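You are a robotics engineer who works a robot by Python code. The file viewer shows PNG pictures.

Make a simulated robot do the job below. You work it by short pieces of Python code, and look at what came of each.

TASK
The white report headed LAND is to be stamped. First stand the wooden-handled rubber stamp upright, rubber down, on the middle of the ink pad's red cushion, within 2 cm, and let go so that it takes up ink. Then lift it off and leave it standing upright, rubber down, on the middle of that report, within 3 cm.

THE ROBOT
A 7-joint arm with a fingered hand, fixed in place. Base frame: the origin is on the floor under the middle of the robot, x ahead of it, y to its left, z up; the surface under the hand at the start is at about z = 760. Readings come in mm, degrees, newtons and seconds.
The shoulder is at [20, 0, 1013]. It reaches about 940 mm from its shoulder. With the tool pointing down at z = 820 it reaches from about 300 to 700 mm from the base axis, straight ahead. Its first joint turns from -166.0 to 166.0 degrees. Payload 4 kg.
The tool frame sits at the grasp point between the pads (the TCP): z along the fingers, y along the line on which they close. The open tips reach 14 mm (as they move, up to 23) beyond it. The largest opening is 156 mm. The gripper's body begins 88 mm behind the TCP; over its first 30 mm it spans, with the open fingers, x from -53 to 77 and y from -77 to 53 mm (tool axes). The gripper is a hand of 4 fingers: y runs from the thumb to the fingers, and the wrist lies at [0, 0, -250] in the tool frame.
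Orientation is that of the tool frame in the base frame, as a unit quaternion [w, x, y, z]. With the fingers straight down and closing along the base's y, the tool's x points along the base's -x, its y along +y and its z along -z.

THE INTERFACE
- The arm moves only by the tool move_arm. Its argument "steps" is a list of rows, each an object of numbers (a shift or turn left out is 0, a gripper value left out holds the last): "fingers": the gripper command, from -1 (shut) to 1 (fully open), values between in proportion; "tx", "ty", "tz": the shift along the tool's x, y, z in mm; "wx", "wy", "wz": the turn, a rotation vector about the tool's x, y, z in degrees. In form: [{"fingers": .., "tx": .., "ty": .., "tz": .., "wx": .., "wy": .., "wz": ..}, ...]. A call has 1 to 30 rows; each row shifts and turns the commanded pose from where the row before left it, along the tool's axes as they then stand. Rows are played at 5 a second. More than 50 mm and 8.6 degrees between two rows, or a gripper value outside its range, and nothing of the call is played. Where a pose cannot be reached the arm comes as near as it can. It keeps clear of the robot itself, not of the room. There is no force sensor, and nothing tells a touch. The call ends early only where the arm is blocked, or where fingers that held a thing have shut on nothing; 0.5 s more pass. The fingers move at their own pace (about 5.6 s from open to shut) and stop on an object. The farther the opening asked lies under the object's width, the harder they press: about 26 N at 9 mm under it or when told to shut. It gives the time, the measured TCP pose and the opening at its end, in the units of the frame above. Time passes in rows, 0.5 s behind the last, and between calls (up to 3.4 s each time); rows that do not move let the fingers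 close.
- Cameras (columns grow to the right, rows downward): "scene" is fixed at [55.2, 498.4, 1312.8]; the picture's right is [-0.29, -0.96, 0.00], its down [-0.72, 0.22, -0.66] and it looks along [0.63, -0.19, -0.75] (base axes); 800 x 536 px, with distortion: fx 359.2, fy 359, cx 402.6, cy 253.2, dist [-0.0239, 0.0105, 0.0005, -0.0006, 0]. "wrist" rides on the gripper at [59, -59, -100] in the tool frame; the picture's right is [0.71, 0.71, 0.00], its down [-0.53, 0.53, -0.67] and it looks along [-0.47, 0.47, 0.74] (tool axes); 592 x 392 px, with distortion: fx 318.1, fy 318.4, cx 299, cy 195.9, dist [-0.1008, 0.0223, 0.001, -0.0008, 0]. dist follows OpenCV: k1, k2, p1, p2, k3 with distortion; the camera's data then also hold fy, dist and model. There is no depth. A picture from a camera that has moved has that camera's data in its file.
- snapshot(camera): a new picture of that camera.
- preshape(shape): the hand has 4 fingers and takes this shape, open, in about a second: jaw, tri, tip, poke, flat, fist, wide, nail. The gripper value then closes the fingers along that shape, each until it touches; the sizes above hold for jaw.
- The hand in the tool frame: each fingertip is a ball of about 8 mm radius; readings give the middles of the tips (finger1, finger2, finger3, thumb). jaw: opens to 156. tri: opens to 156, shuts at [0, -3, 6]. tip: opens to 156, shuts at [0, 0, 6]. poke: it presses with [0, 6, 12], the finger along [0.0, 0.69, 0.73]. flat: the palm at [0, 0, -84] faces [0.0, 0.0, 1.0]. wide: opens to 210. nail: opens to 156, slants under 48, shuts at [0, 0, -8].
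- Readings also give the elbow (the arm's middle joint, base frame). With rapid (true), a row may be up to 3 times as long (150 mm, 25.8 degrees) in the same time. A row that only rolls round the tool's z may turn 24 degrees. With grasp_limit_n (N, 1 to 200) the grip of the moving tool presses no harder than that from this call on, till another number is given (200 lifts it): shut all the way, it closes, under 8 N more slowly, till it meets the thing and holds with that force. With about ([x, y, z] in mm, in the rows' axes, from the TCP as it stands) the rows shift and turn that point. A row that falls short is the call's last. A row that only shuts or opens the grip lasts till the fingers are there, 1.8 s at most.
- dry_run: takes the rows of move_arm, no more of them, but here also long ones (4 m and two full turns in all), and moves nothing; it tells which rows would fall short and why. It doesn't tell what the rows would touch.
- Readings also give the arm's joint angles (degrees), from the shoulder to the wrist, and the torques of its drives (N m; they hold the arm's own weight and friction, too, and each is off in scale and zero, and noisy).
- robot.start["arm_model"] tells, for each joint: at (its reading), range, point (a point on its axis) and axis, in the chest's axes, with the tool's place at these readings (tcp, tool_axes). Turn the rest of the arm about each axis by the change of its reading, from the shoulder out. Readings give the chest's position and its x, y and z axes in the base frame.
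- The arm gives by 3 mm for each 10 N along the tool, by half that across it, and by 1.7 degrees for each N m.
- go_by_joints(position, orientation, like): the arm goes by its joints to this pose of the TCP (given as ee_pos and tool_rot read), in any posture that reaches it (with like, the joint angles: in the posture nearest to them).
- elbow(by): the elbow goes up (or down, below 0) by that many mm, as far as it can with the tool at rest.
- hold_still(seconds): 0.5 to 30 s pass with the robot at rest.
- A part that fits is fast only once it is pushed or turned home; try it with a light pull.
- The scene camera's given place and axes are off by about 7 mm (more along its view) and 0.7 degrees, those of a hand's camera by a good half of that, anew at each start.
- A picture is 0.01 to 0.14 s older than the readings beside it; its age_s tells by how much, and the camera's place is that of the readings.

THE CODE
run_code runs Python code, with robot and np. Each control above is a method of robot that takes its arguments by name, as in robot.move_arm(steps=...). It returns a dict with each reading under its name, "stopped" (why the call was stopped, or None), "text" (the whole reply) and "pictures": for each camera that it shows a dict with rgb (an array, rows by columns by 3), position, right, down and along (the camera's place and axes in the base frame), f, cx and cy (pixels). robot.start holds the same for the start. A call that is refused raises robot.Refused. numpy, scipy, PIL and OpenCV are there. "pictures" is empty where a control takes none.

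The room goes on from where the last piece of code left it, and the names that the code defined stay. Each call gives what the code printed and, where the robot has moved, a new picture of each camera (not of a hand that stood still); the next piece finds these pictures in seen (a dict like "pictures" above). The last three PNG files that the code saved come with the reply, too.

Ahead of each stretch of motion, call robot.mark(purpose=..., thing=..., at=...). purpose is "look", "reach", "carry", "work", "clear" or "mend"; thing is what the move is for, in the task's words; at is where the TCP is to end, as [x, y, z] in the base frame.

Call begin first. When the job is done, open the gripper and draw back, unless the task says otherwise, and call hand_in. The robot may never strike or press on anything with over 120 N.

Request:
begin()

```text
The code runs in /workdir/runs/start0.
t: 0.0
ee_pos: [453.1, 170.2, 1046.5]
tool_rot: [0.0, 0.0, 1.0, -0.001]
width: 155.9
shape: jaw
fingertips: [[86.1, -0.7, 6.0], [0.4, 86.3, 6.2], [-85.5, -0.2, 5.3], [0.1, -86.0, 5.8]]
joint angles: [-80.9, 43.7, -93.5, 89.1, -136.4, -93.1, 78.9]
joint torques: [-0.44, -11.28, -8.26, -8.01, 0.02, -0.08, 0.02]
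elbow: [90.0, 215.1, 1249.3]
chest position: [0.0, 0.6, 1012.6]
chest axes: [[1.0, 0.0002, 0.0], [-0.0002, 1.0, 0.0], [0.0, 0.0, 1.0]]
at 0 s; pictures: scene, wrist
```

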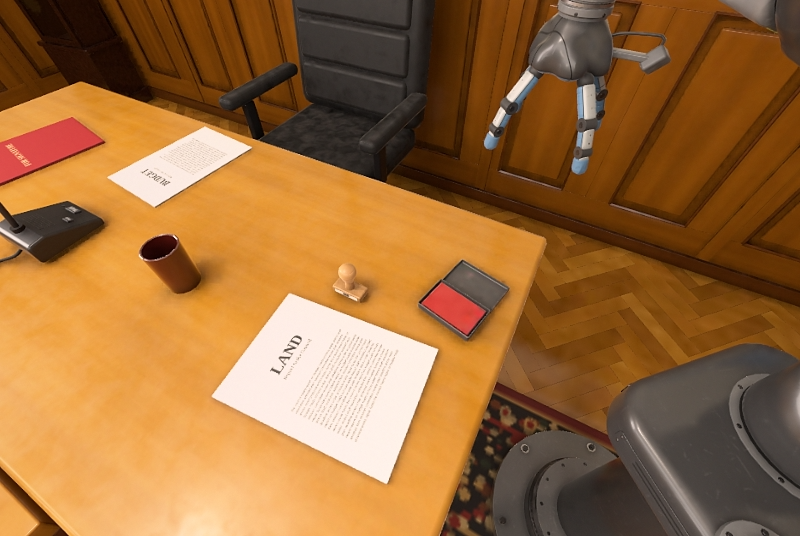

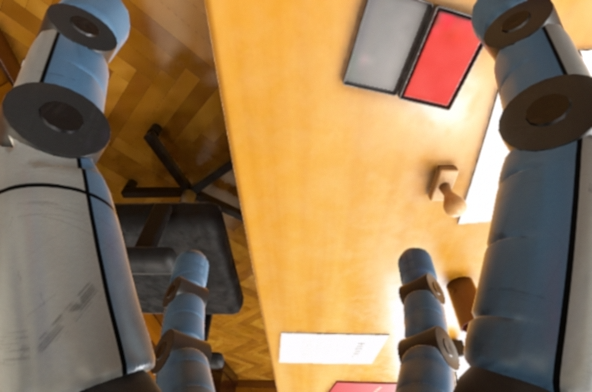

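```python
import numpy as np, cv2
from PIL import Image
S=robot.start
print(S.keys())
for k,v in S.items():
    if k not in('pictures',): print(k, v)
for c,p in S['pictures'].items():
    print(c,{k:v for k,v in p.items() if k!='rgb'})
def crop(p,box,s,name):
    im=Image.fromarray(p['rgb']).crop(box); im=im.resize((im.width*s,im.height*s),Image.BICUBIC); im.save(name)
sc=S['pictures']['scene']; wr=S['pictures']['wrist']
crop(sc,(320,245,390,315),12,'a.png')
crop(sc,(405,245,525,355),8,'b.png')
crop(wr,(400,140,500,240),9,'c.png')
```

```text
dict_keys(['stopped', 'text', 't', 'ee_pos', 'tool_rot', 'width', 'shape', 'fingertips', 'joint angles', 'joint torques', 'elbow', 'chest position', 'chest axes', 'pictures', 'arm_model'])
stopped None
text t: 0.0
ee_pos: [453.1, 170.2, 1046.5]
tool_rot: [0.0, 0.0, 1.0, -0.001]
width: 155.9
shape: jaw
fingertips: [[86.1, -0.7, 6.0], [0.4, 86.3, 6.2], [-85.5, -0.2, 5.3], [0.1, -86.0, 5.8]]
joint angles: [-80.9, 43.7, -93.5, 89.1, -136.4, -93.1, 78.9]
joint torques: [-0.44, -11.28, -8.26, -8.01, 0.02, -0.08, 0.02]
elbow: [90.0, 215.1, 1249.3]
chest position: [0.0, 0.6, 1012.6]
chest axes: [[1.0, 0.0002, 0.0], [-0.0002, 1.0, 0.0], [0.0, 0.0, 1.0]]
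t 0.0
ee_pos [453.1, 170.2, 1046.5]
tool_rot [0.0, 0.0, 1.0, -0.001]
width 155.9
shape jaw
fingertips [[86.1, -0.7, 6.0], [0.4, 86.3, 6.2], [-85.5, -0.2, 5.3], [0.1, -86.0, 5.8]]
joint angles [-80.9, 43.7, -93.5, 89.1, -136.4, -93.1, 78.9]
joint torques [-0.44, -11.28, -8.26, -8.01, 0.02, -0.08, 0.02]
elbow [90.0, 215.1, 1249.3]
chest position [0.0, 0.6, 1012.6]
chest axes [[1.0, 0.0002, 0.0], [-0.0002, 1.0, 0.0], [0.0, 0.0, 1.0]]
arm_model {'at': [-80.86, 43.66, -93.53, 89.09, -136.37, -93.09, 78.91], 'range': [[-164.0, 164.0], [-84.0, 118.0], [-147.0, 147.0], [2.0, 147.0], [-164.0, 164.0], [-115.0, 55.0], [-172.0, 172.0]], 'point': [[20.0, 0.0, -164.7], [20.0, 0.0, 0.0], [30.7, 66.6, 70.7], [92.2, 214.4, 237.2], [209.9, 217.6, 270.4], [452.7, 170.0, 283.8], [452.7, 170.0, 213.8]], 'axis': [[0.0, 0.0, -1.0], [-0.9873, 0.1589, 0.0], [0.1097, 0.6816, 0.7235], [0.1756, 0.7031, -0.689], [0.9799, -0.1918, 0.054], [-0.1921, -0.9814, 0.0], [0.0001, 0.0, -1.0]], 'slides': [False, False, False, False, False, False, False], 'tcp': [452.7, 170.0, 33.5], 'tool_axes': [[-1.0, -0.0002, -0.0001], [-0.0002, 1.0, 0.0], [0.0001, 0.0, -1.0]]}
scene {'position': array([  55.2,  498.4, 1312.8]), 'right': array([-0.2878, -0.9577,  0.    ]), 'down': array([-0.7218,  0.2169, -0.6573]), 'along': array([ 0.6295, -0.1891, -0.7537]), 'f': 359.2, 'cx': 402.6, 'cy': 253.2, 'fy': 359.0, 'dist': array([-0.0239,  0.0105,  0.0005, -0.0006,  0.    ]), 'model': 'radial', 'age_s': 0.055}
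wrist {'position': array([ 394.3,  111.7, 1147.2]), 'right': array([-7.069e-01,  7.073e-01, -4.000e-04]), 'down': array([0.5263, 0.5265, 0.6677]), 'along': array([ 0.4724,  0.4717, -0.7445]), 'f': 318.1, 'cx': 299.0, 'cy': 195.9, 'fy': 318.4, 'dist': array([-0.1008,  0.0223,  0.001 , -0.0008,  0.    ]), 'model': 'radial', 'age_s': 0.026}
at 0 s; pictures: a.png, b.png, c.png
```

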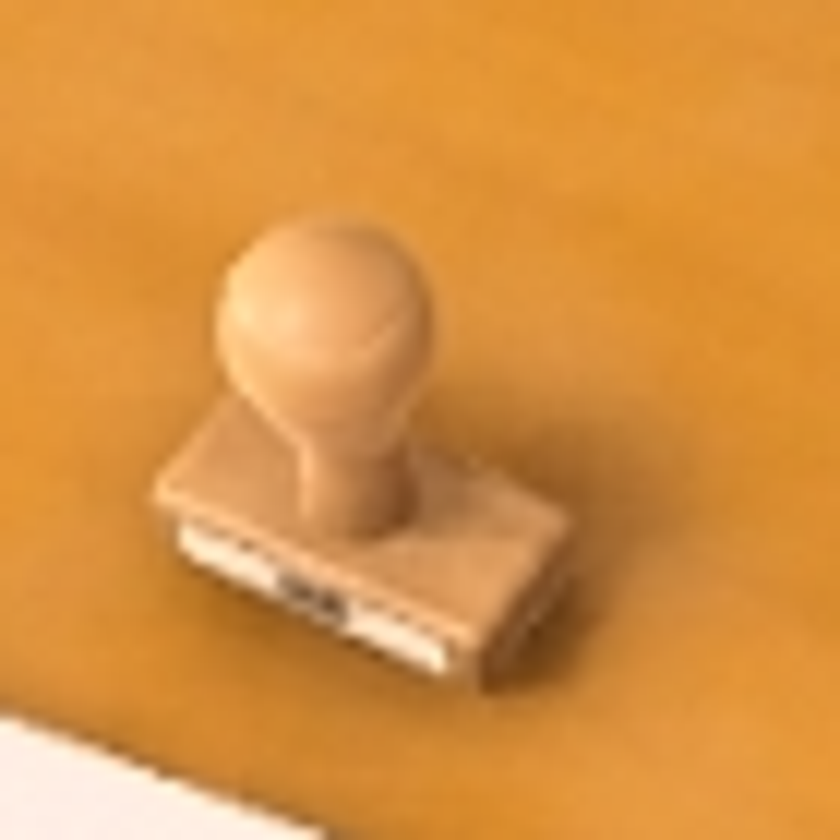

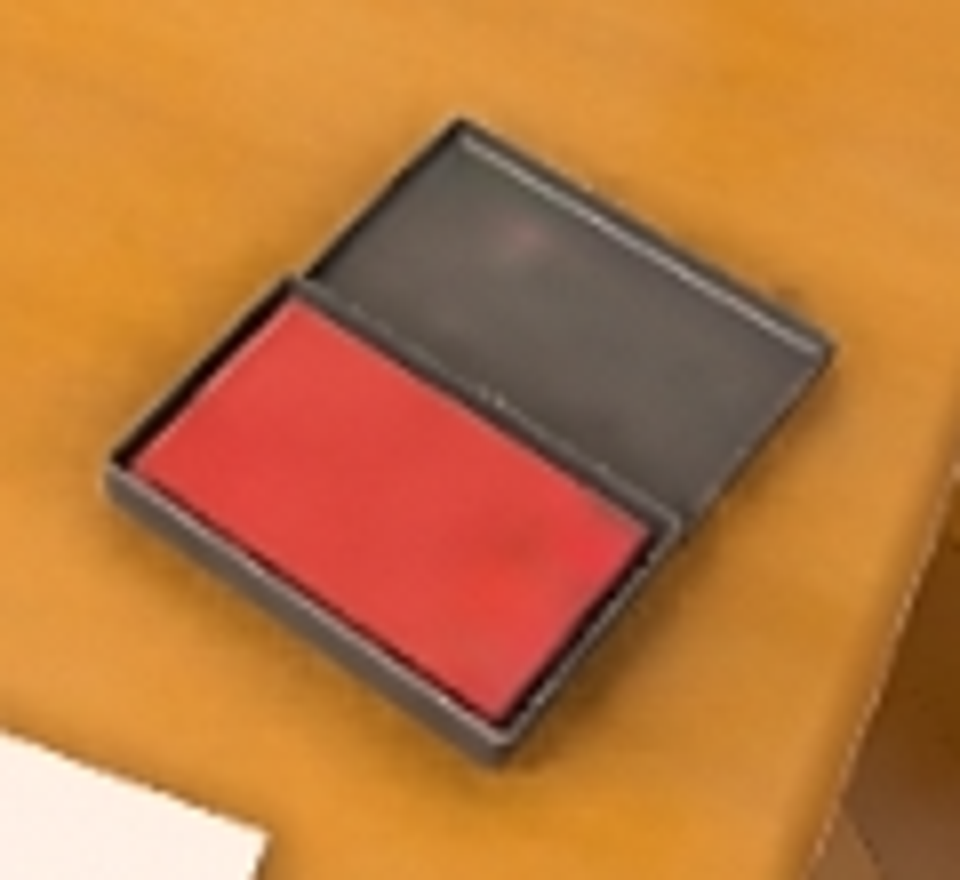

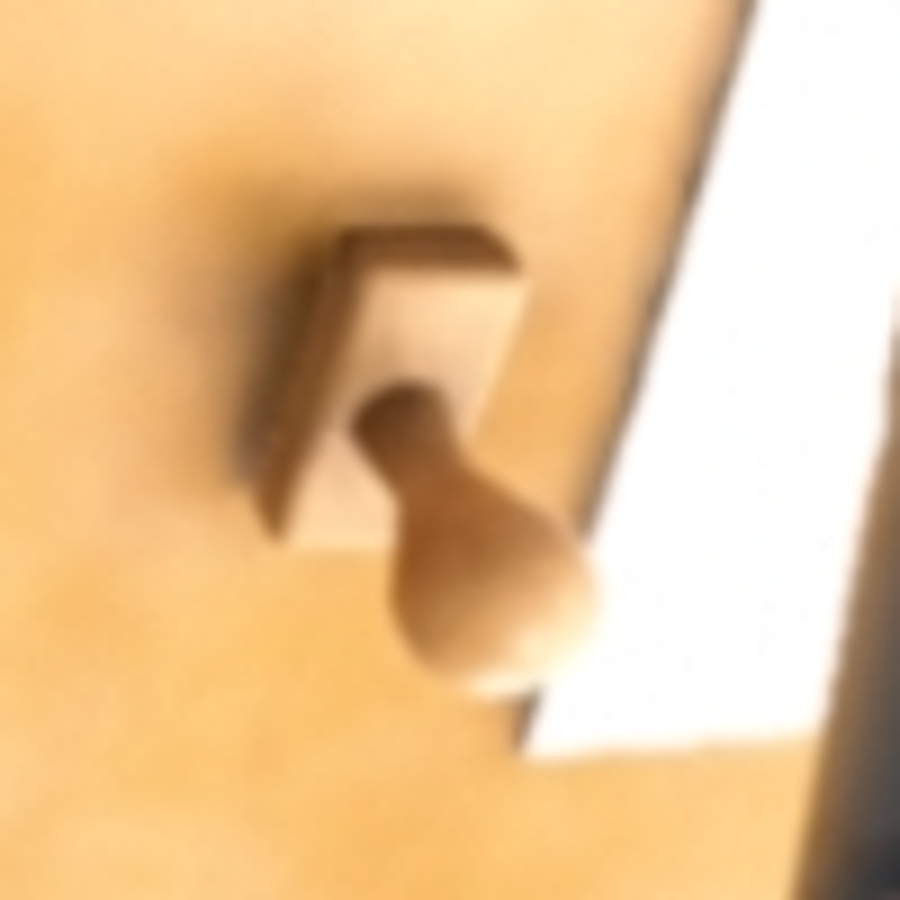

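```python
crop(wr,(330,0,500,120),6,'a.png')
crop(sc,(200,280,450,495),4,'b.png')
crop(wr,(265,315,405,392),7,'c.png')
def ray(p,uv):
    K=np.array([[p['f'],0,p['cx']],[0,p['fy'],p['cy']],[0,0,1]])
    n=cv2.undistortPoints(np.array([[uv]],float),K,np.array(p['dist'],float))[0,0]
    d=n[0]*np.array(p['right'])+n[1]*np.array(p['down'])+np.array(p['along'])
    return np.array(p['position'],float),d/np.linalg.norm(d)
def onz(p,uv,z):
    o,d=ray(p,uv); return o+d*(z-o[2])/d[2]
def proj(p,X):
    X=np.atleast_2d(np.array(X,float))-p['position']
    C=np.stack([X@p['right'],X@p['down'],X@p['along']],1)
    K=np.array([[p['f'],0,p['cx']],[0,p['fy'],p['cy']],[0,0,1]])
    return cv2.projectPoints(C,np.zeros(3),np.zeros(3),K,np.array(p['dist'],float))[0][:,0]
def tri(*obs):
    A=np.zeros((3,3));b=np.zeros(3);R=[]
    for p,uv in obs:
        o,d=ray(p,uv);M=np.eye(3)-np.outer(d,d);A+=M;b+=M@o;R.append((o,M))
    X=np.linalg.solve(A,b);return X.round(1),[round(float(np.linalg.norm(M@(X-o))),1) for o,M in R]
def px(box,s,u,v): return (box[0]+(u+.5)/s-.5,box[1]+(v+.5)/s-.5)
A=lambda u,v:px((320,245),12,u,v); B=lambda u,v:px((405,245),8,u,v); C=lambda u,v:px((400,140),9,u,v)
print('knob',tri((sc,A(326,322)),(wr,C(495,595))))
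print('paper corner',tri((sc,(289,293)),(wr,C(523,757))))
print('block top near right',tri((sc,A(478,645)),(wr,C(526,275))))
print('block top far right',tri((sc,A(570,520)),(wr,C(368,268))))
print('pad',tri((sc,B(298,298)),(wr,(404,96))),tri((sc,B(130,468)),(wr,(448,106))),tri((sc,B(652,530)),(wr,(440,11))))
```

```text
knob (array([451.5, 481.4, 827.5]), [2.5, 2.5])
paper corner (array([477.6, 590.3, 772.4]), [3.1, 3.1])
block top near right (array([421.9, 469.9, 782.2]), [2.7, 2.7])
block top far right (array([440.9, 451.6, 780.7]), [2.4, 2.4])
pad (array([416.3, 316.9, 779.4]), [3.5, 3.5]) (array([383.1, 368.5, 778.9]), [2.8, 2.8]) (array([334.6, 264.3, 777.5]), [1.6, 1.6])
at 0 s; pictures: a.png, b.png, c.png
```

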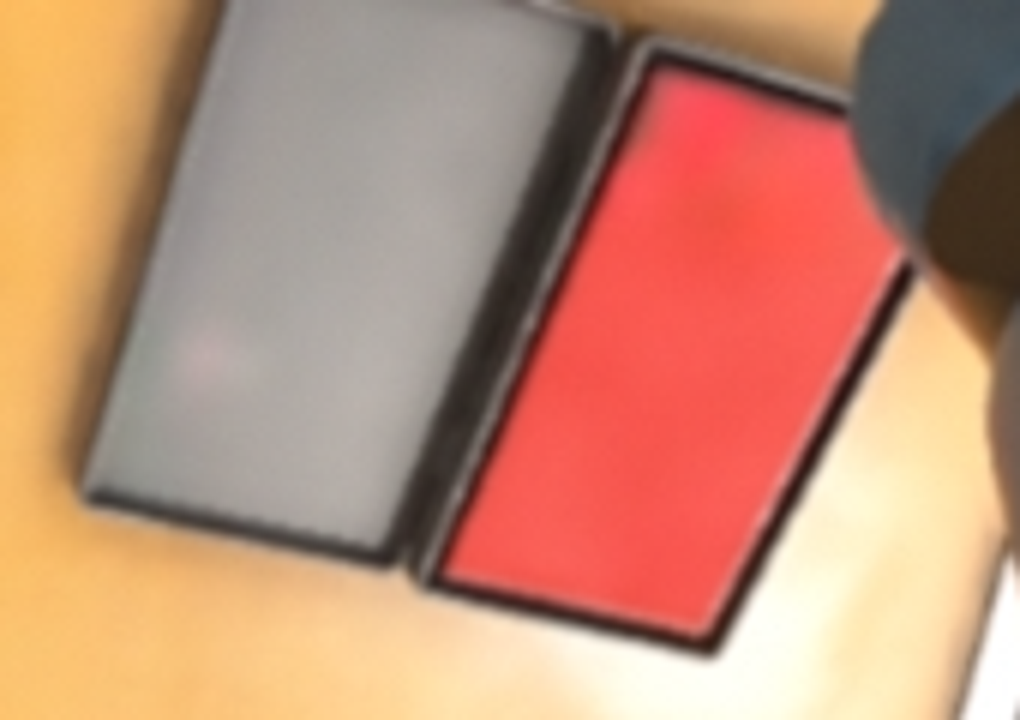

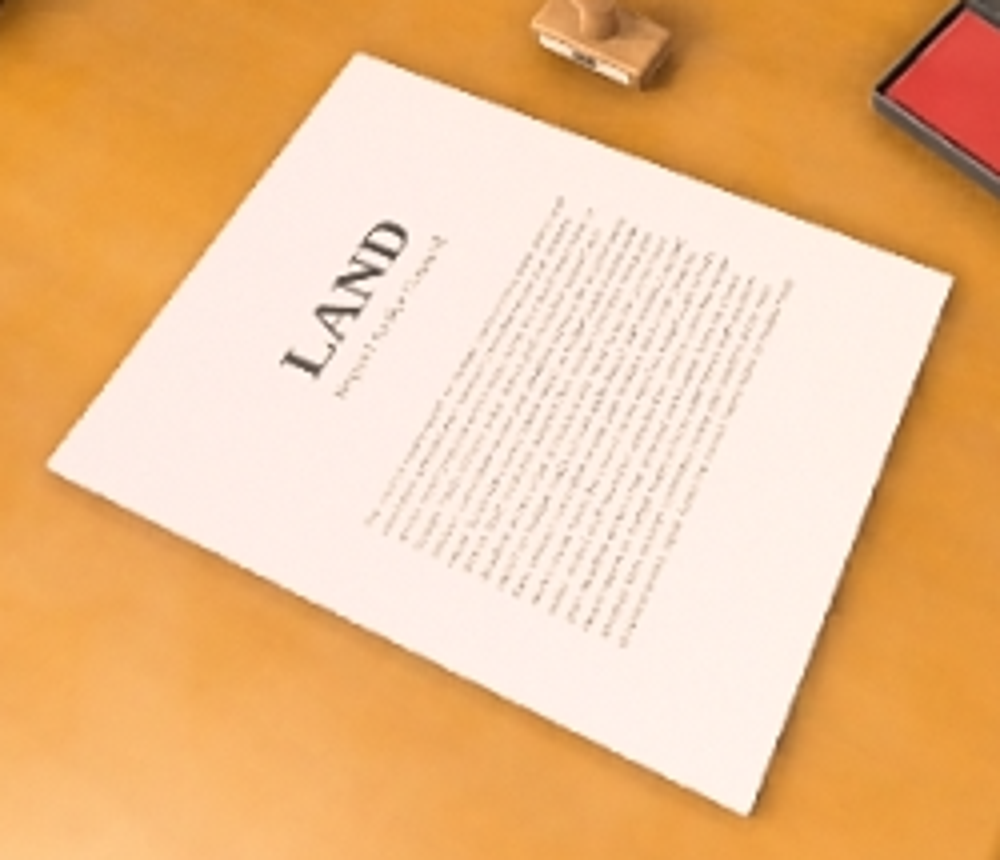

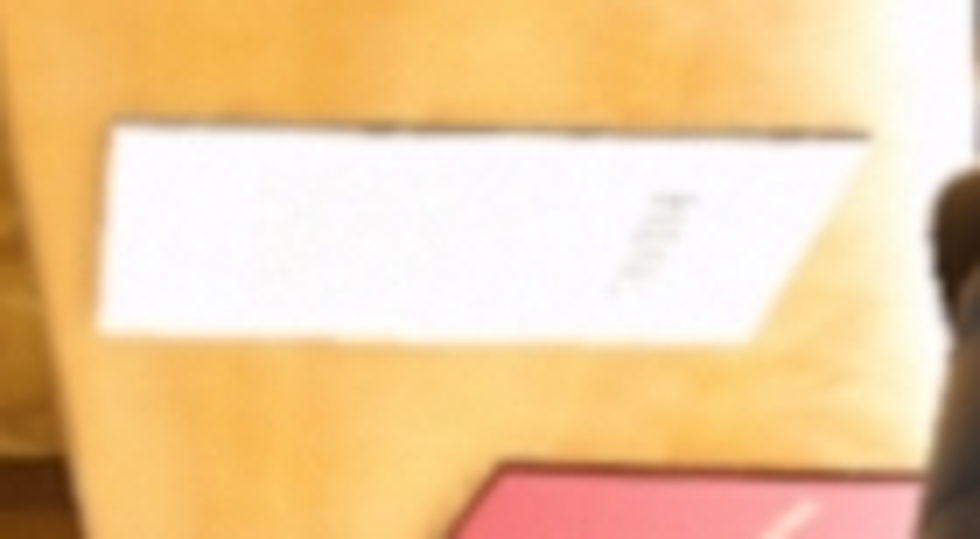

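```python
from scipy.spatial.transform import Rotation as Rot
def Rq(q): return Rot.from_quat([q[1],q[2],q[3],q[0]]).as_matrix()
tips0=np.array(S['ee_pos'])+np.array(S['fingertips'])@Rq(S['tool_rot']).T
print(tips0, proj(sc,tips0), proj(wr,tips0))
crop(sc,(470,100,620,190),7,'a.png')
crop(sc,(95,115,265,215),6,'b.png')
P=lambda u,v:px((200,280),4,u,v)
land_px=[P(358,52),P(954,277),P(749,816),P(47,464)]
for z in (760,765,770):
    L=np.array([onz(sc,q,z) for q in land_px]);print(z,L.round(1).tolist(),L.mean(0),np.linalg.norm(L-np.roll(L,1,0),axis=1))
Image.fromarray(wr['rgb']).resize((1184,784),Image.BICUBIC).save('c.png')
```

```text
[[ 367.          169.48800141 1040.501412  ]
 [ 452.7         256.48742741 1040.12741257]
 [ 538.6         169.98940041 1041.2004106 ]
 [ 453.           84.18857201 1040.87201143]] [[575.79773842 162.99260969]
 [486.22672431 139.04339163]
 [512.13579943 102.35420221]
 [590.70649598 121.14832177]] [[489.57234215  21.1443797 ]
 [408.00173996 259.25030068]
 [189.94103717 260.37743053]
 [105.64451367  22.87423671]]
760 [[484.3, 590.7, 760.0], [298.1, 363.9, 760.0], [137.5, 495.2, 760.0], [324.7, 722.0, 760.0]] [311.1589817  542.91677804 760.        ] [206.70064949 293.44439654 207.4610059  294.0537144 ]
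765 [[480.4, 589.8, 765.0], [295.9, 365.1, 765.0], [136.8, 495.2, 765.0], [322.2, 719.9, 765.0]] [308.8438679  542.51412991 765.        ] [204.83107053 290.79023232 205.58454962 291.39403898]
770 [[476.6, 589.0, 770.0], [293.7, 366.3, 770.0], [136.0, 495.2, 770.0], [319.8, 717.9, 770.0]] [306.5287541  542.11148177 770.        ] [202.96149158 288.13606809 203.70809334 288.73436356]
at 0 s; pictures: a.png, b.png, c.png
```

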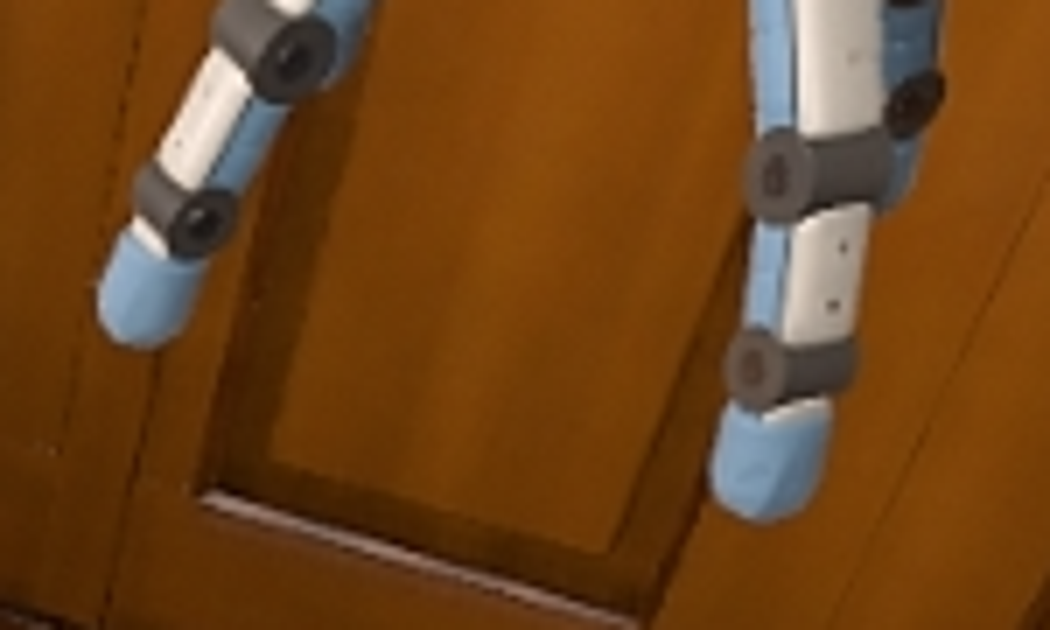

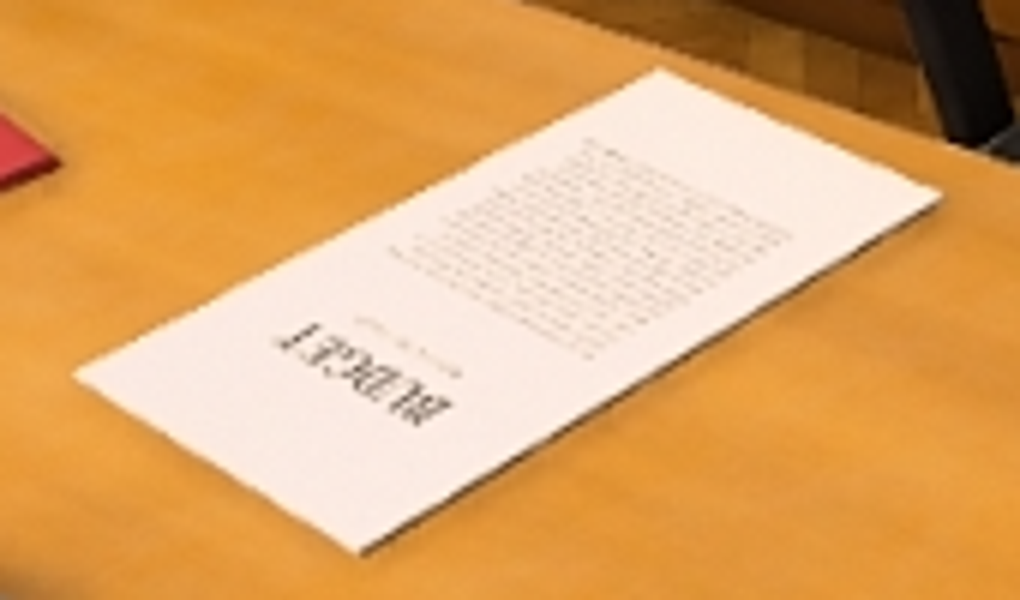

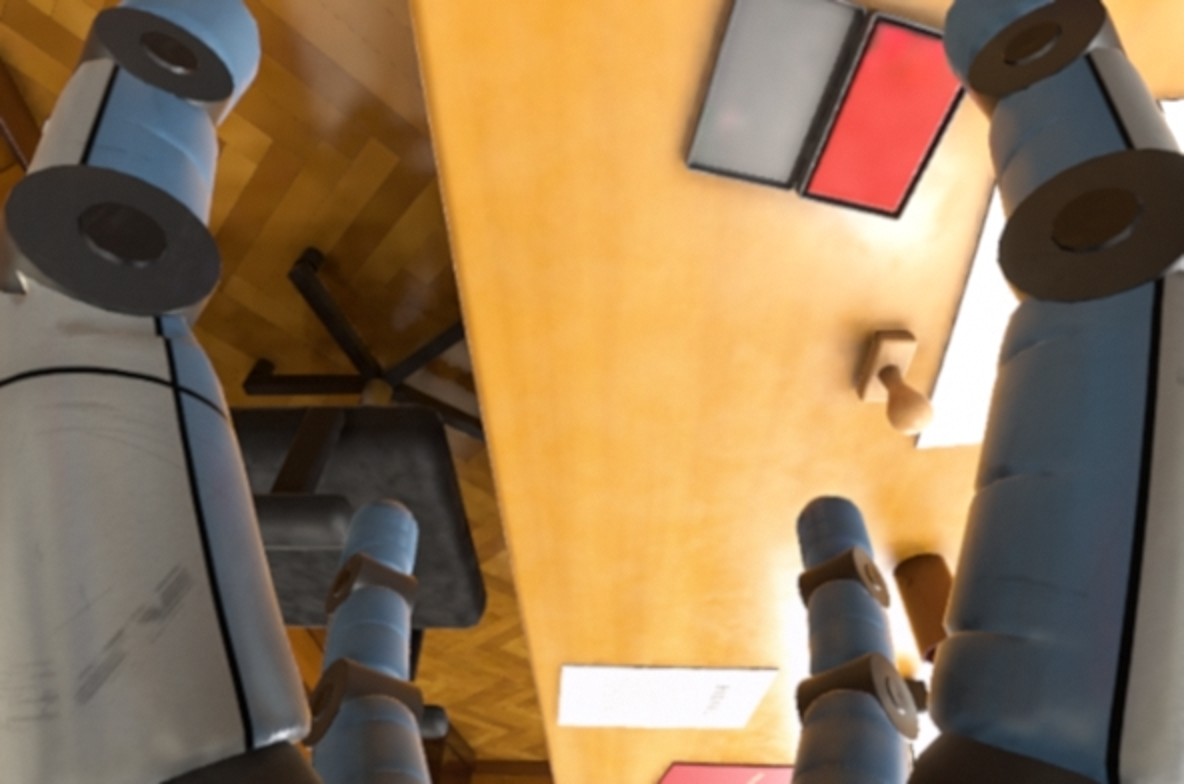

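```python
from scipy.optimize import least_squares
Bs=lambda u,v:px((95,115),6,u,v); Bw=lambda u,v:px((265,315),7,u,v); Pw=lambda u,v:px((330,0),6,u,v); F=lambda u,v:px((470,100),7,u,v)
def corr(p,e):
    q=dict(p); M=np.stack([p['right'],p['down'],p['along']],1)
    q['position']=np.array(p['position'])+M@e[:3]
    M2=M@Rot.from_rotvec(np.radians(e[3:6])).as_matrix()
    q['right'],q['down'],q['along']=M2.T
    return q
def rect(cx,cy,z,a,l,w):
    a=np.radians(a);u=np.array([np.cos(a),np.sin(a),0]);v=np.array([-np.sin(a),np.cos(a),0]);c=np.array([cx,cy,z])
    return [c+u*l/2-v*w/2,c-u*l/2-v*w/2,c-u*l/2+v*w/2,c+u*l/2+v*w/2]
init=dict(lx=310,ly=542,la=50,pz=763,pl=297,pw=210,bx=950,by=850,ba=-40,kx=360,ky=316,kz=775,ka=33,kl=98,kw=62,sx=451,sy=481,sa=45,sl=60,sw=30,sz=780,nz=827)
names=list(init)
def pts(v):
    d={}
    for i,x in enumerate(rect(v['lx'],v['ly'],v['pz'],v['la'],v['pl'],v['pw'])): d['L%d'%i]=x
    for i,x in enumerate(rect(v['bx'],v['by'],v['pz'],v['ba'],v['pl'],v['pw'])): d['B%d'%i]=x
    for i,x in enumerate(rect(v['kx'],v['ky'],v['kz'],v['ka'],v['kl'],v['kw'])): d['K%d'%i]=x
    for i,x in enumerate(rect(v['sx'],v['sy'],v['sz'],v['sa'],v['sl'],v['sw'])): d['S%d'%i]=x
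    d['N']=np.array([v['sx'],v['sy'],v['nz']])
    return d
print([onz(sc,Bs(*q),762).round() for q in [(943,194),(359,552),(73,374),(660,67)]])
obs=[('s',sc,'L%d'%i,land_px[i],.4) for i in range(4)]
obs+=[('s',sc,'B%d'%i,Bs(*q),.4) for i,q in enumerate([(943,194),(359,552),(73,374),(660,67)])]
obs+=[('w',wr,'B%d'%i,Bw(*q),.7) for i,q in enumerate([(113,125),(868,140),(748,343),(99,332)])]
obs+=[('w',wr,'L0',C(525,755),.7)]
obs+=[('s',sc,'K%d'%i,B(*q),.5) for i,q in enumerate([(298,296),(652,528),(498,722),(130,468)])]
obs+=[('w',wr,k,Pw(*q),.5) for k,q in [('K0',(440,574)),('K1',(658,66)),('K3',(704,636))]]
obs+=[('s',sc,k,A(*q),.5) for k,q in [('S1',(572,518)),('S2',(478,648)),('S3',(153,496)),('N',(326,322))]]
obs+=[('w',wr,k,C(*q),.6) for k,q in [('S1',(368,266)),('S2',(527,275)),('S0',(283,546)),('N',(495,595))]]
obs+=[('s',sc,tips0[0],F(765,466),.8),('s',sc,tips0[1],F(142,303),.8),('w',wr,tips0[1],(413.8,262.8),1.5),('w',wr,tips0[2],(192.8,264.8),1.5)]
def solve(obs,verbose=True,zs=5,a4=2):
    def res(x):
        es,ew=x[:6],x[6:12];v=dict(zip(names,x[12:]));d=pts(v);r=[]
        for c,p,k,uv,s in obs:
            X=d[k] if isinstance(k,str) else k
            r+=list((proj(corr(p,es if c=='s' else ew),X)[0]-uv)/s)
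        r+=list(es/[4,4,7,.45,.45,.45])+list(ew/[2.3,2.3,4,.26,.26,.26])
        r+=[(v['pz']-763)/zs,(v['pl']-297)/a4,(v['pw']-210)/a4]
        return np.array(r)
    o=least_squares(res,np.r_[np.zeros(12),[init[n] for n in names]])
    sd=np.sqrt(np.diag(np.linalg.inv(o.jac.T@o.jac)))
    if verbose:
        print('cost',o.cost,'es',o.x[:6].round(2),'ew',o.x[6:12].round(2))
        print({n:(round(float(a),1),round(float(b),1)) for n,a,b in zip(names,o.x[12:],sd[12:])})
        print([(ob[0],ob[2] if isinstance(ob[2],str) else 'tip',(o.fun[2*i:2*i+2]*ob[4]).round(1).tolist()) for i,ob in enumerate(obs)])
    return o.x[:6],o.x[6:12],dict(zip(names,o.x[12:]))
es,ew,V=solve(obs)
_=solve(obs,a4=30)
N=pts(V)['N']
print('knob dia', 217/12/359*((N-sc['position'])@sc['along']), 200/9/318*((N-wr['position'])@wr['along']))
print('cup', onz(corr(sc,es),(184,280),760))
```

```text
[array([1009.,  647.,  762.]), array([818., 869., 762.]), array([ 977., 1004.,  762.]), array([1169.,  780.,  762.])]
cost 10.07812645043557 es [-3.58 -2.19 -8.15 -0.05 -0.3  -0.22] ew [-2.02 -0.64  3.55  0.21 -0.08  0.15]
{'lx': (310.2, 1.7), 'ly': (550.4, 1.9), 'la': (50.9, 0.2), 'pz': (762.8, 2.0), 'pl': (296.5, 1.4), 'pw': (209.0, 1.0), 'bx': (1000.3, 4.1), 'by': (840.7, 3.9), 'ba': (-49.3, 0.3), 'kx': (363.1, 1.1), 'ky': (317.7, 1.2), 'kz': (772.0, 1.7), 'ka': (32.9, 0.4), 'kl': (99.6, 0.7), 'kw': (62.1, 0.7), 'sx': (457.4, 1.4), 'sy': (487.8, 1.7), 'sa': (45.9, 0.8), 'sl': (60.4, 1.0), 'sw': (26.9, 0.8), 'sz': (773.9, 1.7), 'nz': (819.9, 1.7)}
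[('s', 'L0', [0.0, -0.1]), ('s', 'L1', [0.2, 0.1]), ('s', 'L2', [-0.1, -0.1]), ('s', 'L3', [-0.1, 0.2]), ('s', 'B0', [0.0, -0.2]), ('s', 'B1', [-0.1, -0.3]), ('s', 'B2', [0.1, 0.0]), ('s', 'B3', [-0.1, 0.3]), ('w', 'B0', [0.1, -0.1]), ('w', 'B1', [0.5, 0.1]), ('w', 'B2', [-0.1, -0.4]), ('w', 'B3', [-0.0, -0.4]), ('w', 'L0', [-0.4, 0.3]), ('s', 'K0', [-0.4, -0.0]), ('s', 'K1', [0.3, 0.4]), ('s', 'K2', [-0.1, 0.0]), ('s', 'K3', [0.1, -0.5]), ('w', 'K0', [0.1, -0.3]), ('w', 'K1', [-0.2, 0.1]), ('w', 'K3', [0.2, 0.0]), ('s', 'S1', [0.1, 0.1]), ('s', 'S2', [0.2, -0.1]), ('s', 'S3', [-0.1, 0.1]), ('s', 'N', [0.1, 0.3]), ('w', 'S1', [0.3, 0.8]), ('w', 'S2', [-0.0, -0.3]), ('w', 'S0', [-0.4, -0.2]), ('w', 'N', [-0.0, 0.3]), ('s', 'tip', [-0.6, 0.2]), ('s', 'tip', [-0.0, -0.6]), ('w', 'tip', [0.6, -0.3]), ('w', 'tip', [-0.9, -0.5])]
cost 9.671231411856217 es [-3.31 -2.62 -6.02 -0.04 -0.25 -0.2 ] ew [-2.05 -0.54  3.73  0.22 -0.05  0.16]
{'lx': (310.5, 1.7), 'ly': (548.8, 2.7), 'la': (50.9, 0.2), 'pz': (764.5, 2.8), 'pl': (294.9, 2.4), 'pw': (207.8, 1.7), 'bx': (996.9, 5.7), 'by': (837.0, 5.9), 'ba': (-49.3, 0.3), 'kx': (363.2, 1.1), 'ky': (317.2, 1.3), 'kz': (773.3, 2.2), 'ka': (32.8, 0.4), 'kl': (99.1, 0.8), 'kw': (61.9, 0.8), 'sx': (457.1, 1.4), 'sy': (486.5, 2.3), 'sa': (45.9, 0.8), 'sl': (60.1, 1.0), 'sw': (26.8, 0.8), 'sz': (775.2, 2.3), 'nz': (821.1, 2.2)}
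[('s', 'L0', [0.0, -0.1]), ('s', 'L1', [0.2, 0.1]), ('s', 'L2', [-0.1, -0.2]), ('s', 'L3', [-0.1, 0.2]), ('s', 'B0', [0.1, -0.2]), ('s', 'B1', [-0.1, -0.3]), ('s', 'B2', [0.1, 0.0]), ('s', 'B3', [-0.1, 0.3]), ('w', 'B0', [0.1, -0.1]), ('w', 'B1', [0.5, 0.1]), ('w', 'B2', [-0.1, -0.4]), ('w', 'B3', [-0.0, -0.4]), ('w', 'L0', [-0.3, 0.3]), ('s', 'K0', [-0.3, -0.0]), ('s', 'K1', [0.4, 0.4]), ('s', 'K2', [-0.1, 0.1]), ('s', 'K3', [0.1, -0.5]), ('w', 'K0', [0.1, -0.3]), ('w', 'K1', [-0.2, 0.2]), ('w', 'K3', [0.2, 0.0]), ('s', 'S1', [0.1, 0.1]), ('s', 'S2', [0.2, -0.1]), ('s', 'S3', [-0.1, 0.1]), ('s', 'N', [0.1, 0.2]), ('w', 'S1', [0.3, 0.8]), ('w', 'S2', [-0.0, -0.3]), ('w', 'S0', [-0.4, -0.3]), ('w', 'N', [0.0, 0.3]), ('s', 'tip', [-0.5, 0.2]), ('s', 'tip', [-0.2, -0.7]), ('w', 'tip', [0.7, -0.3]), ('w', 'tip', [-1.0, -0.5])]
knob dia 31.56526054709111 31.506899062876435
cup [575.42839635 796.05231696 760.        ]
at 0 s; pictures: none, as the robot has not moved
```

```python
R0=np.diag([-1.,1,-1])
def Ryaw(a): return Rot.from_euler('z',a,degrees=True).as_matrix()@R0
def fv(w): return float(np.clip(-1+2*w/156,-1,1))
cmd=dict(p=np.array(S['ee_pos']),R=Rq(S['tool_rot']))
def rows_for(poses,start=None):
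    st=start or cmd; p,R=st['p'],st['R'];rows=[]
    for P_,R_,f in poses:
        t=R.T@(np.array(P_)-p);w=np.degrees(Rot.from_matrix(R.T@R_).as_rotvec())
        r=dict(zip(['tx','ty','tz','wx','wy','wz'],[round(float(a),3) for a in np.r_[t,w]]))
        if f is not None:r['fingers']=f
        rows.append(r);p,R=np.array(P_,float),R_
    return rows
def show(r):
    print({k:r[k] for k in ('stopped','t','ee_pos','tool_rot','width','fingertips','joint angles','joint torques','elbow')})
def play(poses,**kw):
    r=robot.move_arm(steps=rows_for(poses),**kw)
    cmd['p'],cmd['R']=np.array(poses[-1][0],float),poses[-1][1]
    show(r);return r
from math import comb
def curve(ctrl,n):
    ctrl=np.array(ctrl,float);m=len(ctrl)-1;u=np.linspace(0,1,1001)
    Pp=sum(comb(m,i)*(u**i*(1-u)**(m-i))[:,None]*ctrl[i] for i in range(m+1))
    s=np.r_[0,np.cumsum(np.linalg.norm(np.diff(Pp,axis=0),axis=1))]
    e=(1-np.cos(np.pi*np.arange(1,n+1)/n))/2
    return np.stack([np.interp(e*s[-1],s,Pp[:,k]) for k in range(3)],1),e
d=robot.dry_run(steps=rows_for([([457,487,875],Ryaw(45),None),([457,487,817],Ryaw(45),None),([457,487,870],Ryaw(45),None),([363,318,870],Ryaw(32),None),([363,318,829],Ryaw(32),None),([363,318,880],Ryaw(32),None),([310,550,870],Ryaw(50),None),([310,550,819],Ryaw(50),None),([310,550,960],Ryaw(50),None)]))
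print(d['text'])
Pp,e=curve([cmd['p'],[455,380,1030],[457,487,980],[457,487,875]],15)
poses=[(p,Ryaw(45*k),fv(66)) for p,k in zip(Pp,e)]
print(Pp.round());print(robot.dry_run(steps=rows_for(poses))['text'])
```

```text
every row is in reach
fingertips at the last pose, as now bent (base frame): [[254.0, 484.0, 955.0], [244.0, 605.0, 955.0], [365.0, 616.0, 955.0], [375.0, 495.0, 955.0]]
[[ 453.  175. 1046.]
 [ 453.  187. 1045.]
 [ 453.  208. 1043.]
 [ 454.  235. 1040.]
 [ 454.  268. 1035.]
 [ 454.  306. 1028.]
 [ 455.  345. 1018.]
 [ 455.  384. 1005.]
 [ 456.  420.  987.]
 [ 456.  450.  964.]
 [ 457.  471.  938.]
 [ 457.  482.  912.]
 [ 457.  486.  892.]
 [ 457.  487.  879.]
 [ 457.  487.  875.]]
every row is in reach
fingertips at the last pose, as now bent (base frame): [[396.0, 426.0, 870.0], [396.0, 548.0, 870.0], [517.0, 548.0, 870.0], [517.0, 426.0, 870.0]]
at 0 s; pictures: scene, wrist
```

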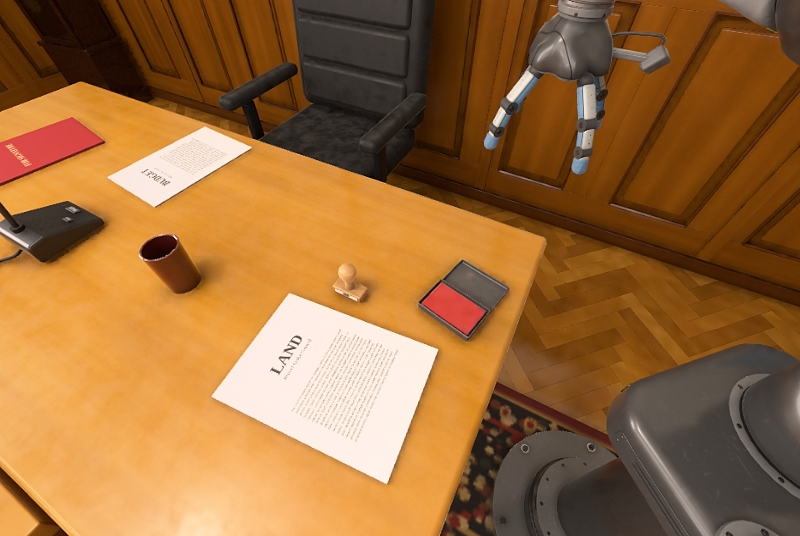

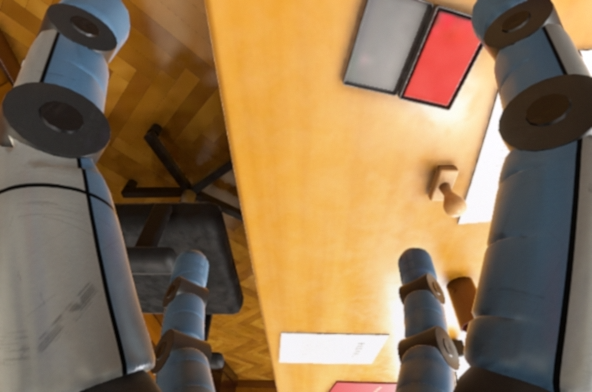

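```python
robot.mark(purpose="reach",thing="wooden-handled rubber stamp",at=[457,487,818])
r1=play(poses)
print(r1['pictures'].keys())
```

```text
{'stopped': None, 't': 3.5, 'ee_pos': [456.1, 487.5, 876.3], 'tool_rot': [-0.001, -0.381, 0.924, 0.0], 'width': 65.2, 'fingertips': [[40.3, 0.2, 6.5], [-0.9, 39.9, 6.4], [-39.4, -0.3, 5.9], [-0.2, -40.9, 5.4]], 'joint angles': [-70.8, 68.9, -66.0, 46.4, -121.5, -88.6, 74.4], 'joint torques': [-0.8, -20.12, -7.02, -5.53, -0.03, 0.0, -0.03], 'elbow': [153.9, 282.2, 1115.9]}
dict_keys([])
at 4 s; pictures: scene, wrist
```

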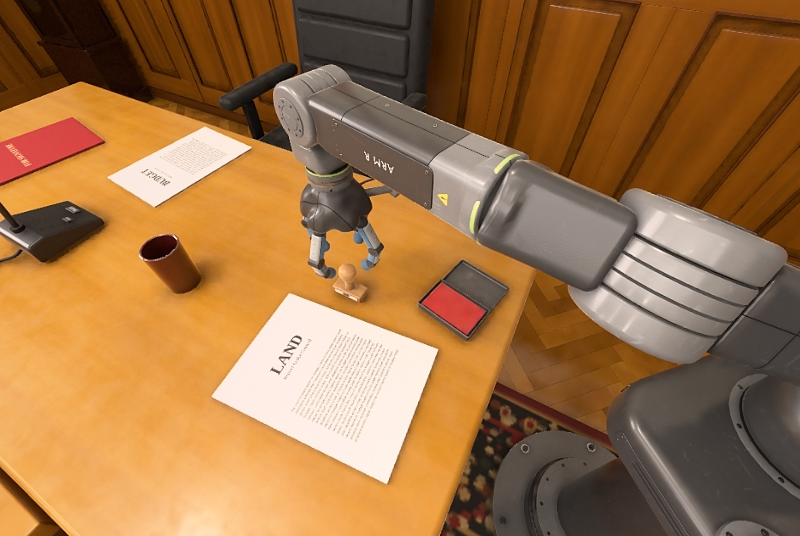

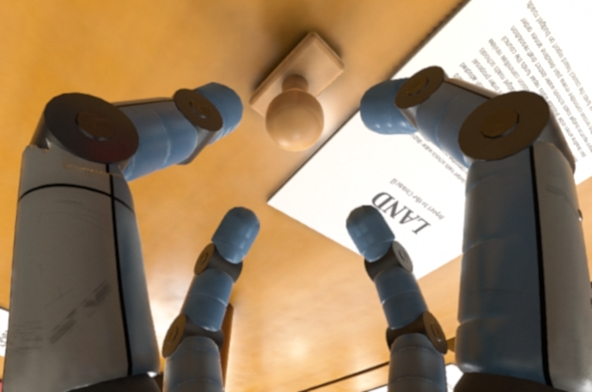

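```python
sc1,wr1=seen['scene'],seen['wrist']
crop(wr1,(235,20,365,160),7,'a.png')
crop(sc1,(295,215,395,315),9,'b.png')
crop(wr1,(160,60,440,290),4,'c.png')
tips1=np.array(r1['ee_pos'])+np.array(r1['fingertips'])@Rq(r1['tool_rot']).T
def topx(box,s,uv): return ((np.array(uv)+.5-np.array(box[:2]))*s-.5).round()
D=pts(V)
for k in ['N','S0','S1','S2','S3']: print(k,topx((235,20),7,proj(corr(wr1,ew),D[k])))
print('L0',topx((160,60),4,proj(corr(wr1,ew),D['L0'])))
print(topx((160,60),4,proj(corr(wr1,ew),tips1)),topx((295,215),9,proj(corr(sc1,es),tips1)))
print(wr1['position'])
```

```text
N [[470. 713.]]
S0 [[148. 598.]]
S1 [[600. 127.]]
S2 [[807. 345.]]
S3 [[353. 767.]]
L0 [[443. 570.]]
[[906. 234.]
 [811. 666.]
 [345. 663.]
 [266. 234.]] [[624. 433.]
 [307. 498.]
 [270. 273.]
 [562. 207.]]
[457.1 402.7 976.6]
at 4 s; pictures: a.png, b.png, c.png
```

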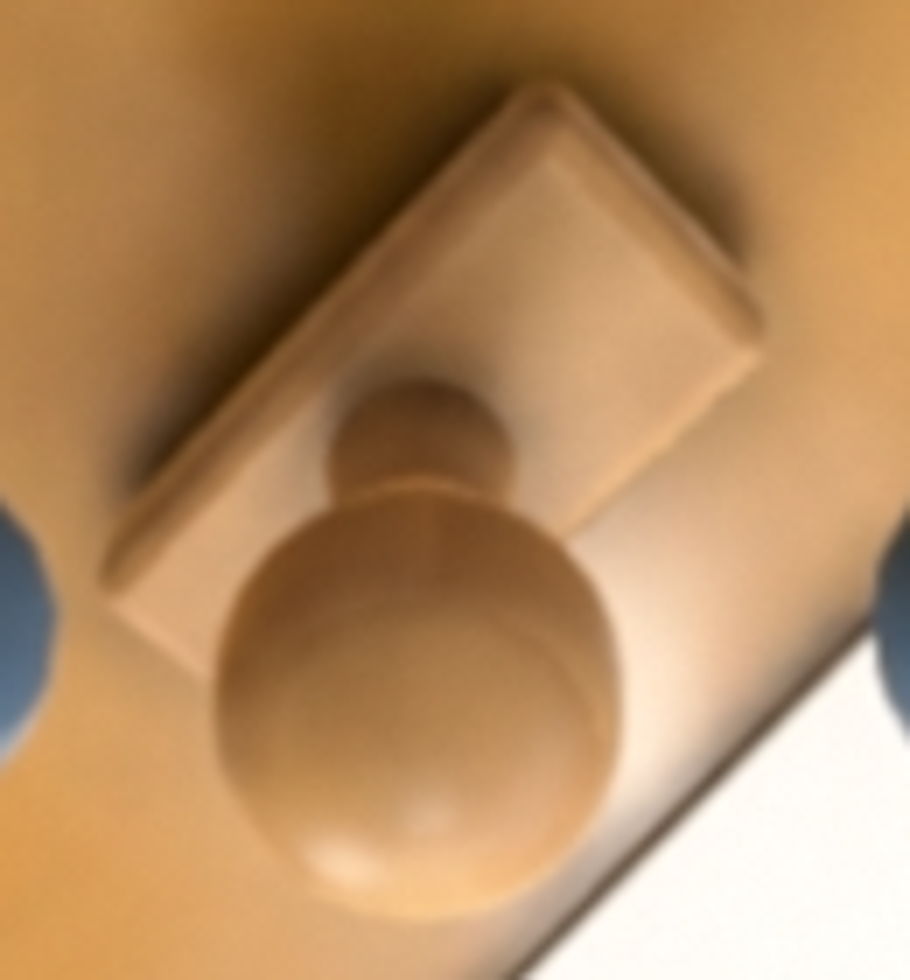

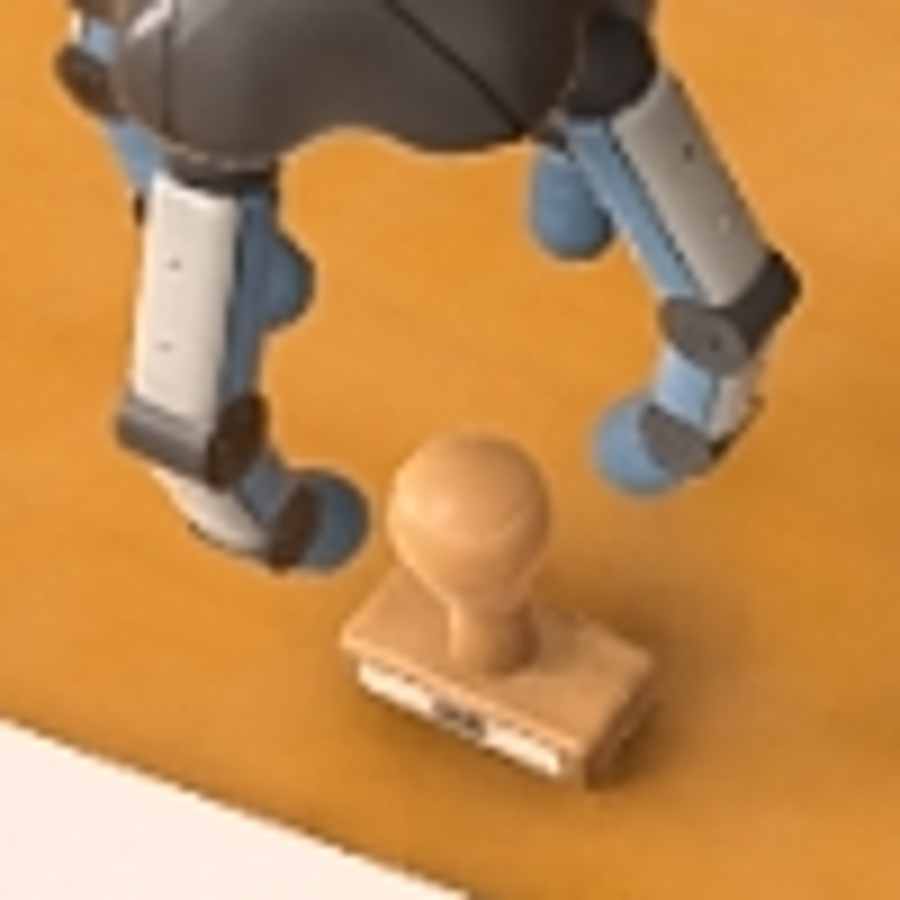

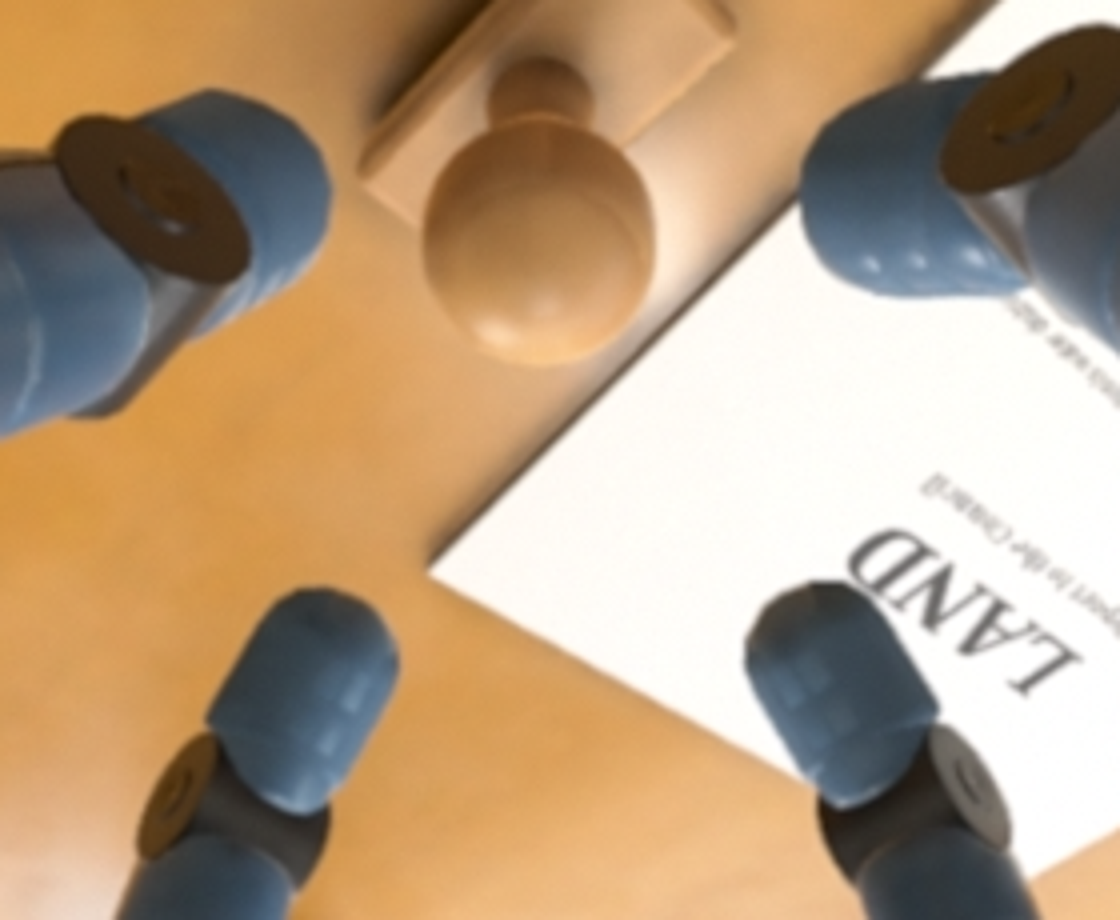

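```python
W1=lambda u,v:px((235,20),7,u,v); W2=lambda u,v:px((160,60),4,u,v); G=lambda u,v:px((295,215),9,u,v)
obs2=obs+[('w',wr1,k,W1(*q),1.0) for k,q in [('N',(419,710)),('S0',(105,600)),('S1',(550,150)),('S2',(768,352))]]
obs2+=[('w',wr1,'L0',W2(428,573),1.0)]
obs2+=[('w',wr1,tips1[i],W2(*q),3) for i,q in [(0,(900,195)),(1,(820,657)),(2,(323,662)),(3,(230,195))]]
obs2+=[('s',sc1,tips1[i],G(*q),.7) for i,q in [(0,(642,445)),(1,(322,520)),(2,(268,285)),(3,(574,215))]]
es,ew,V=solve(obs2)
D=pts(V)
print('knob',tri((corr(sc,es),A(326,322)),(corr(wr1,ew),W1(419,710))),tri((corr(wr,ew),C(495,595)),(corr(wr1,ew),W1(419,710))))
w=corr(wr1,ew);a=ray(w,W1(214,710))[1];b=ray(w,W1(624,710))[1]
print('dia',2*np.sin(np.arccos(a@b)/2)*np.linalg.norm(D['N']-w['position']))
print('tips centre in scene',np.mean([onz(corr(sc1,es),G(*q),870.2) for q in [(642,445),(322,520),(268,285),(574,215)]],0),tips1.mean(0))
print('tips centre in wrist',np.mean([onz(w,W2(*q),870.2) for q in [(900,195),(820,657),(323,662),(230,195)]],0))
```

```text
cost 31.253465240857857 es [-6.73 -4.22 -8.05 -0.11 -0.19  0.15] ew [-0.54  0.13  4.85  0.12 -0.31  0.45]
{'lx': (313.0, 0.6), 'ly': (553.0, 0.7), 'la': (50.5, 0.2), 'pz': (763.8, 1.3), 'pl': (296.8, 1.0), 'pw': (209.1, 0.7), 'bx': (1006.1, 2.5), 'by': (839.7, 2.7), 'ba': (-49.7, 0.2), 'kx': (364.7, 0.6), 'ky': (320.0, 0.6), 'kz': (772.5, 1.2), 'ka': (32.5, 0.3), 'kl': (99.5, 0.6), 'kw': (62.0, 0.7), 'sx': (460.2, 0.5), 'sy': (489.6, 0.6), 'sa': (45.2, 0.5), 'sl': (59.8, 0.7), 'sw': (26.7, 0.6), 'sz': (774.5, 1.1), 'nz': (819.7, 1.1)}
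[('s', 'L0', [0.1, -0.1]), ('s', 'L1', [0.3, 0.0]), ('s', 'L2', [-0.2, -0.1]), ('s', 'L3', [-0.0, 0.3]), ('s', 'B0', [-0.1, -0.3]), ('s', 'B1', [-0.2, -0.2]), ('s', 'B2', [0.3, 0.2]), ('s', 'B3', [-0.1, 0.4]), ('w', 'B0', [-0.0, 0.2]), ('w', 'B1', [0.5, 0.3]), ('w', 'B2', [-0.2, -0.3]), ('w', 'B3', [-0.1, -0.3]), ('w', 'L0', [-0.2, 0.5]), ('s', 'K0', [-0.5, -0.1]), ('s', 'K1', [0.2, 0.3]), ('s', 'K2', [-0.2, -0.1]), ('s', 'K3', [-0.0, -0.6]), ('w', 'K0', [0.1, -0.3]), ('w', 'K1', [-0.2, -0.1]), ('w', 'K3', [0.2, -0.1]), ('s', 'S1', [-0.2, 0.1]), ('s', 'S2', [-0.1, -0.2]), ('s', 'S3', [-0.0, -0.0]), ('s', 'N', [-0.1, 0.5]), ('w', 'S1', [0.4, 1.0]), ('w', 'S2', [-0.0, -0.0]), ('w', 'S0', [-0.5, -0.3]), ('w', 'N', [-0.2, 0.1]), ('s', 'tip', [0.4, 0.3]), ('s', 'tip', [0.8, -0.1]), ('w', 'tip', [0.6, -2.2]), ('w', 'tip', [-2.5, -1.4]), ('w', 'N', [0.2, 0.9]), ('w', 'S0', [0.5, 0.2]), ('w', 'S1', [0.7, -2.1]), ('w', 'S2', [-0.8, 0.1]), ('w', 'L0', [-0.3, 0.1]), ('w', 'tip', [-0.8, 5.7]), ('w', 'tip', [-3.2, 0.2]), ('w', 'tip', [3.4, -1.4]), ('w', 'tip', [4.9, 6.7]), ('s', 'tip', [-0.7, -0.1]), ('s', 'tip', [-0.3, -1.0]), ('s', 'tip', [1.2, 0.0]), ('s', 'tip', [-0.3, 0.2])]
knob (array([460.5, 489.1, 820.4]), [0.4, 0.4]) (array([460. , 488.9, 820.3]), [0.3, 0.3])
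dia 31.388249921707562
tips centre in scene [455.91524881 487.41130284 870.2       ] [456.31810613 487.33555025 870.24970984]
tips centre in wrist [456.81990011 486.3281694  870.2       ]
at 4 s; pictures: none, as the robot has not moved
```

```python
robot.mark(purpose="reach",thing="wooden-handled rubber stamp",at=[460.5,489.5,822.5])
Pp,e=curve([cmd['p'],[460.5,489.5,855],[460.5,489.5,822.5]],6)
poses=[(p,Ryaw(45),fv(48)) for p in Pp]+[(Pp[-1],Ryaw(45),-1)]
r2=play(poses,grasp_limit_n=12)
```

```text
{'stopped': None, 't': 6.9, 'ee_pos': [459.1, 488.1, 823.8], 'tool_rot': [-0.001, -0.381, 0.924, 0.0], 'width': 27.3, 'fingertips': [[21.2, -0.3, 5.3], [0.1, 21.4, 5.6], [-20.6, -0.1, 4.9], [0.8, -19.9, 5.9]], 'joint angles': [-70.8, 72.7, -64.4, 47.9, -120.0, -83.9, 73.6], 'joint torques': [-0.57, -20.9, -7.52, -6.04, 0.03, -0.06, 0.02], 'elbow': [154.7, 285.1, 1094.2]}
at 7 s; pictures: scene, wrist
```

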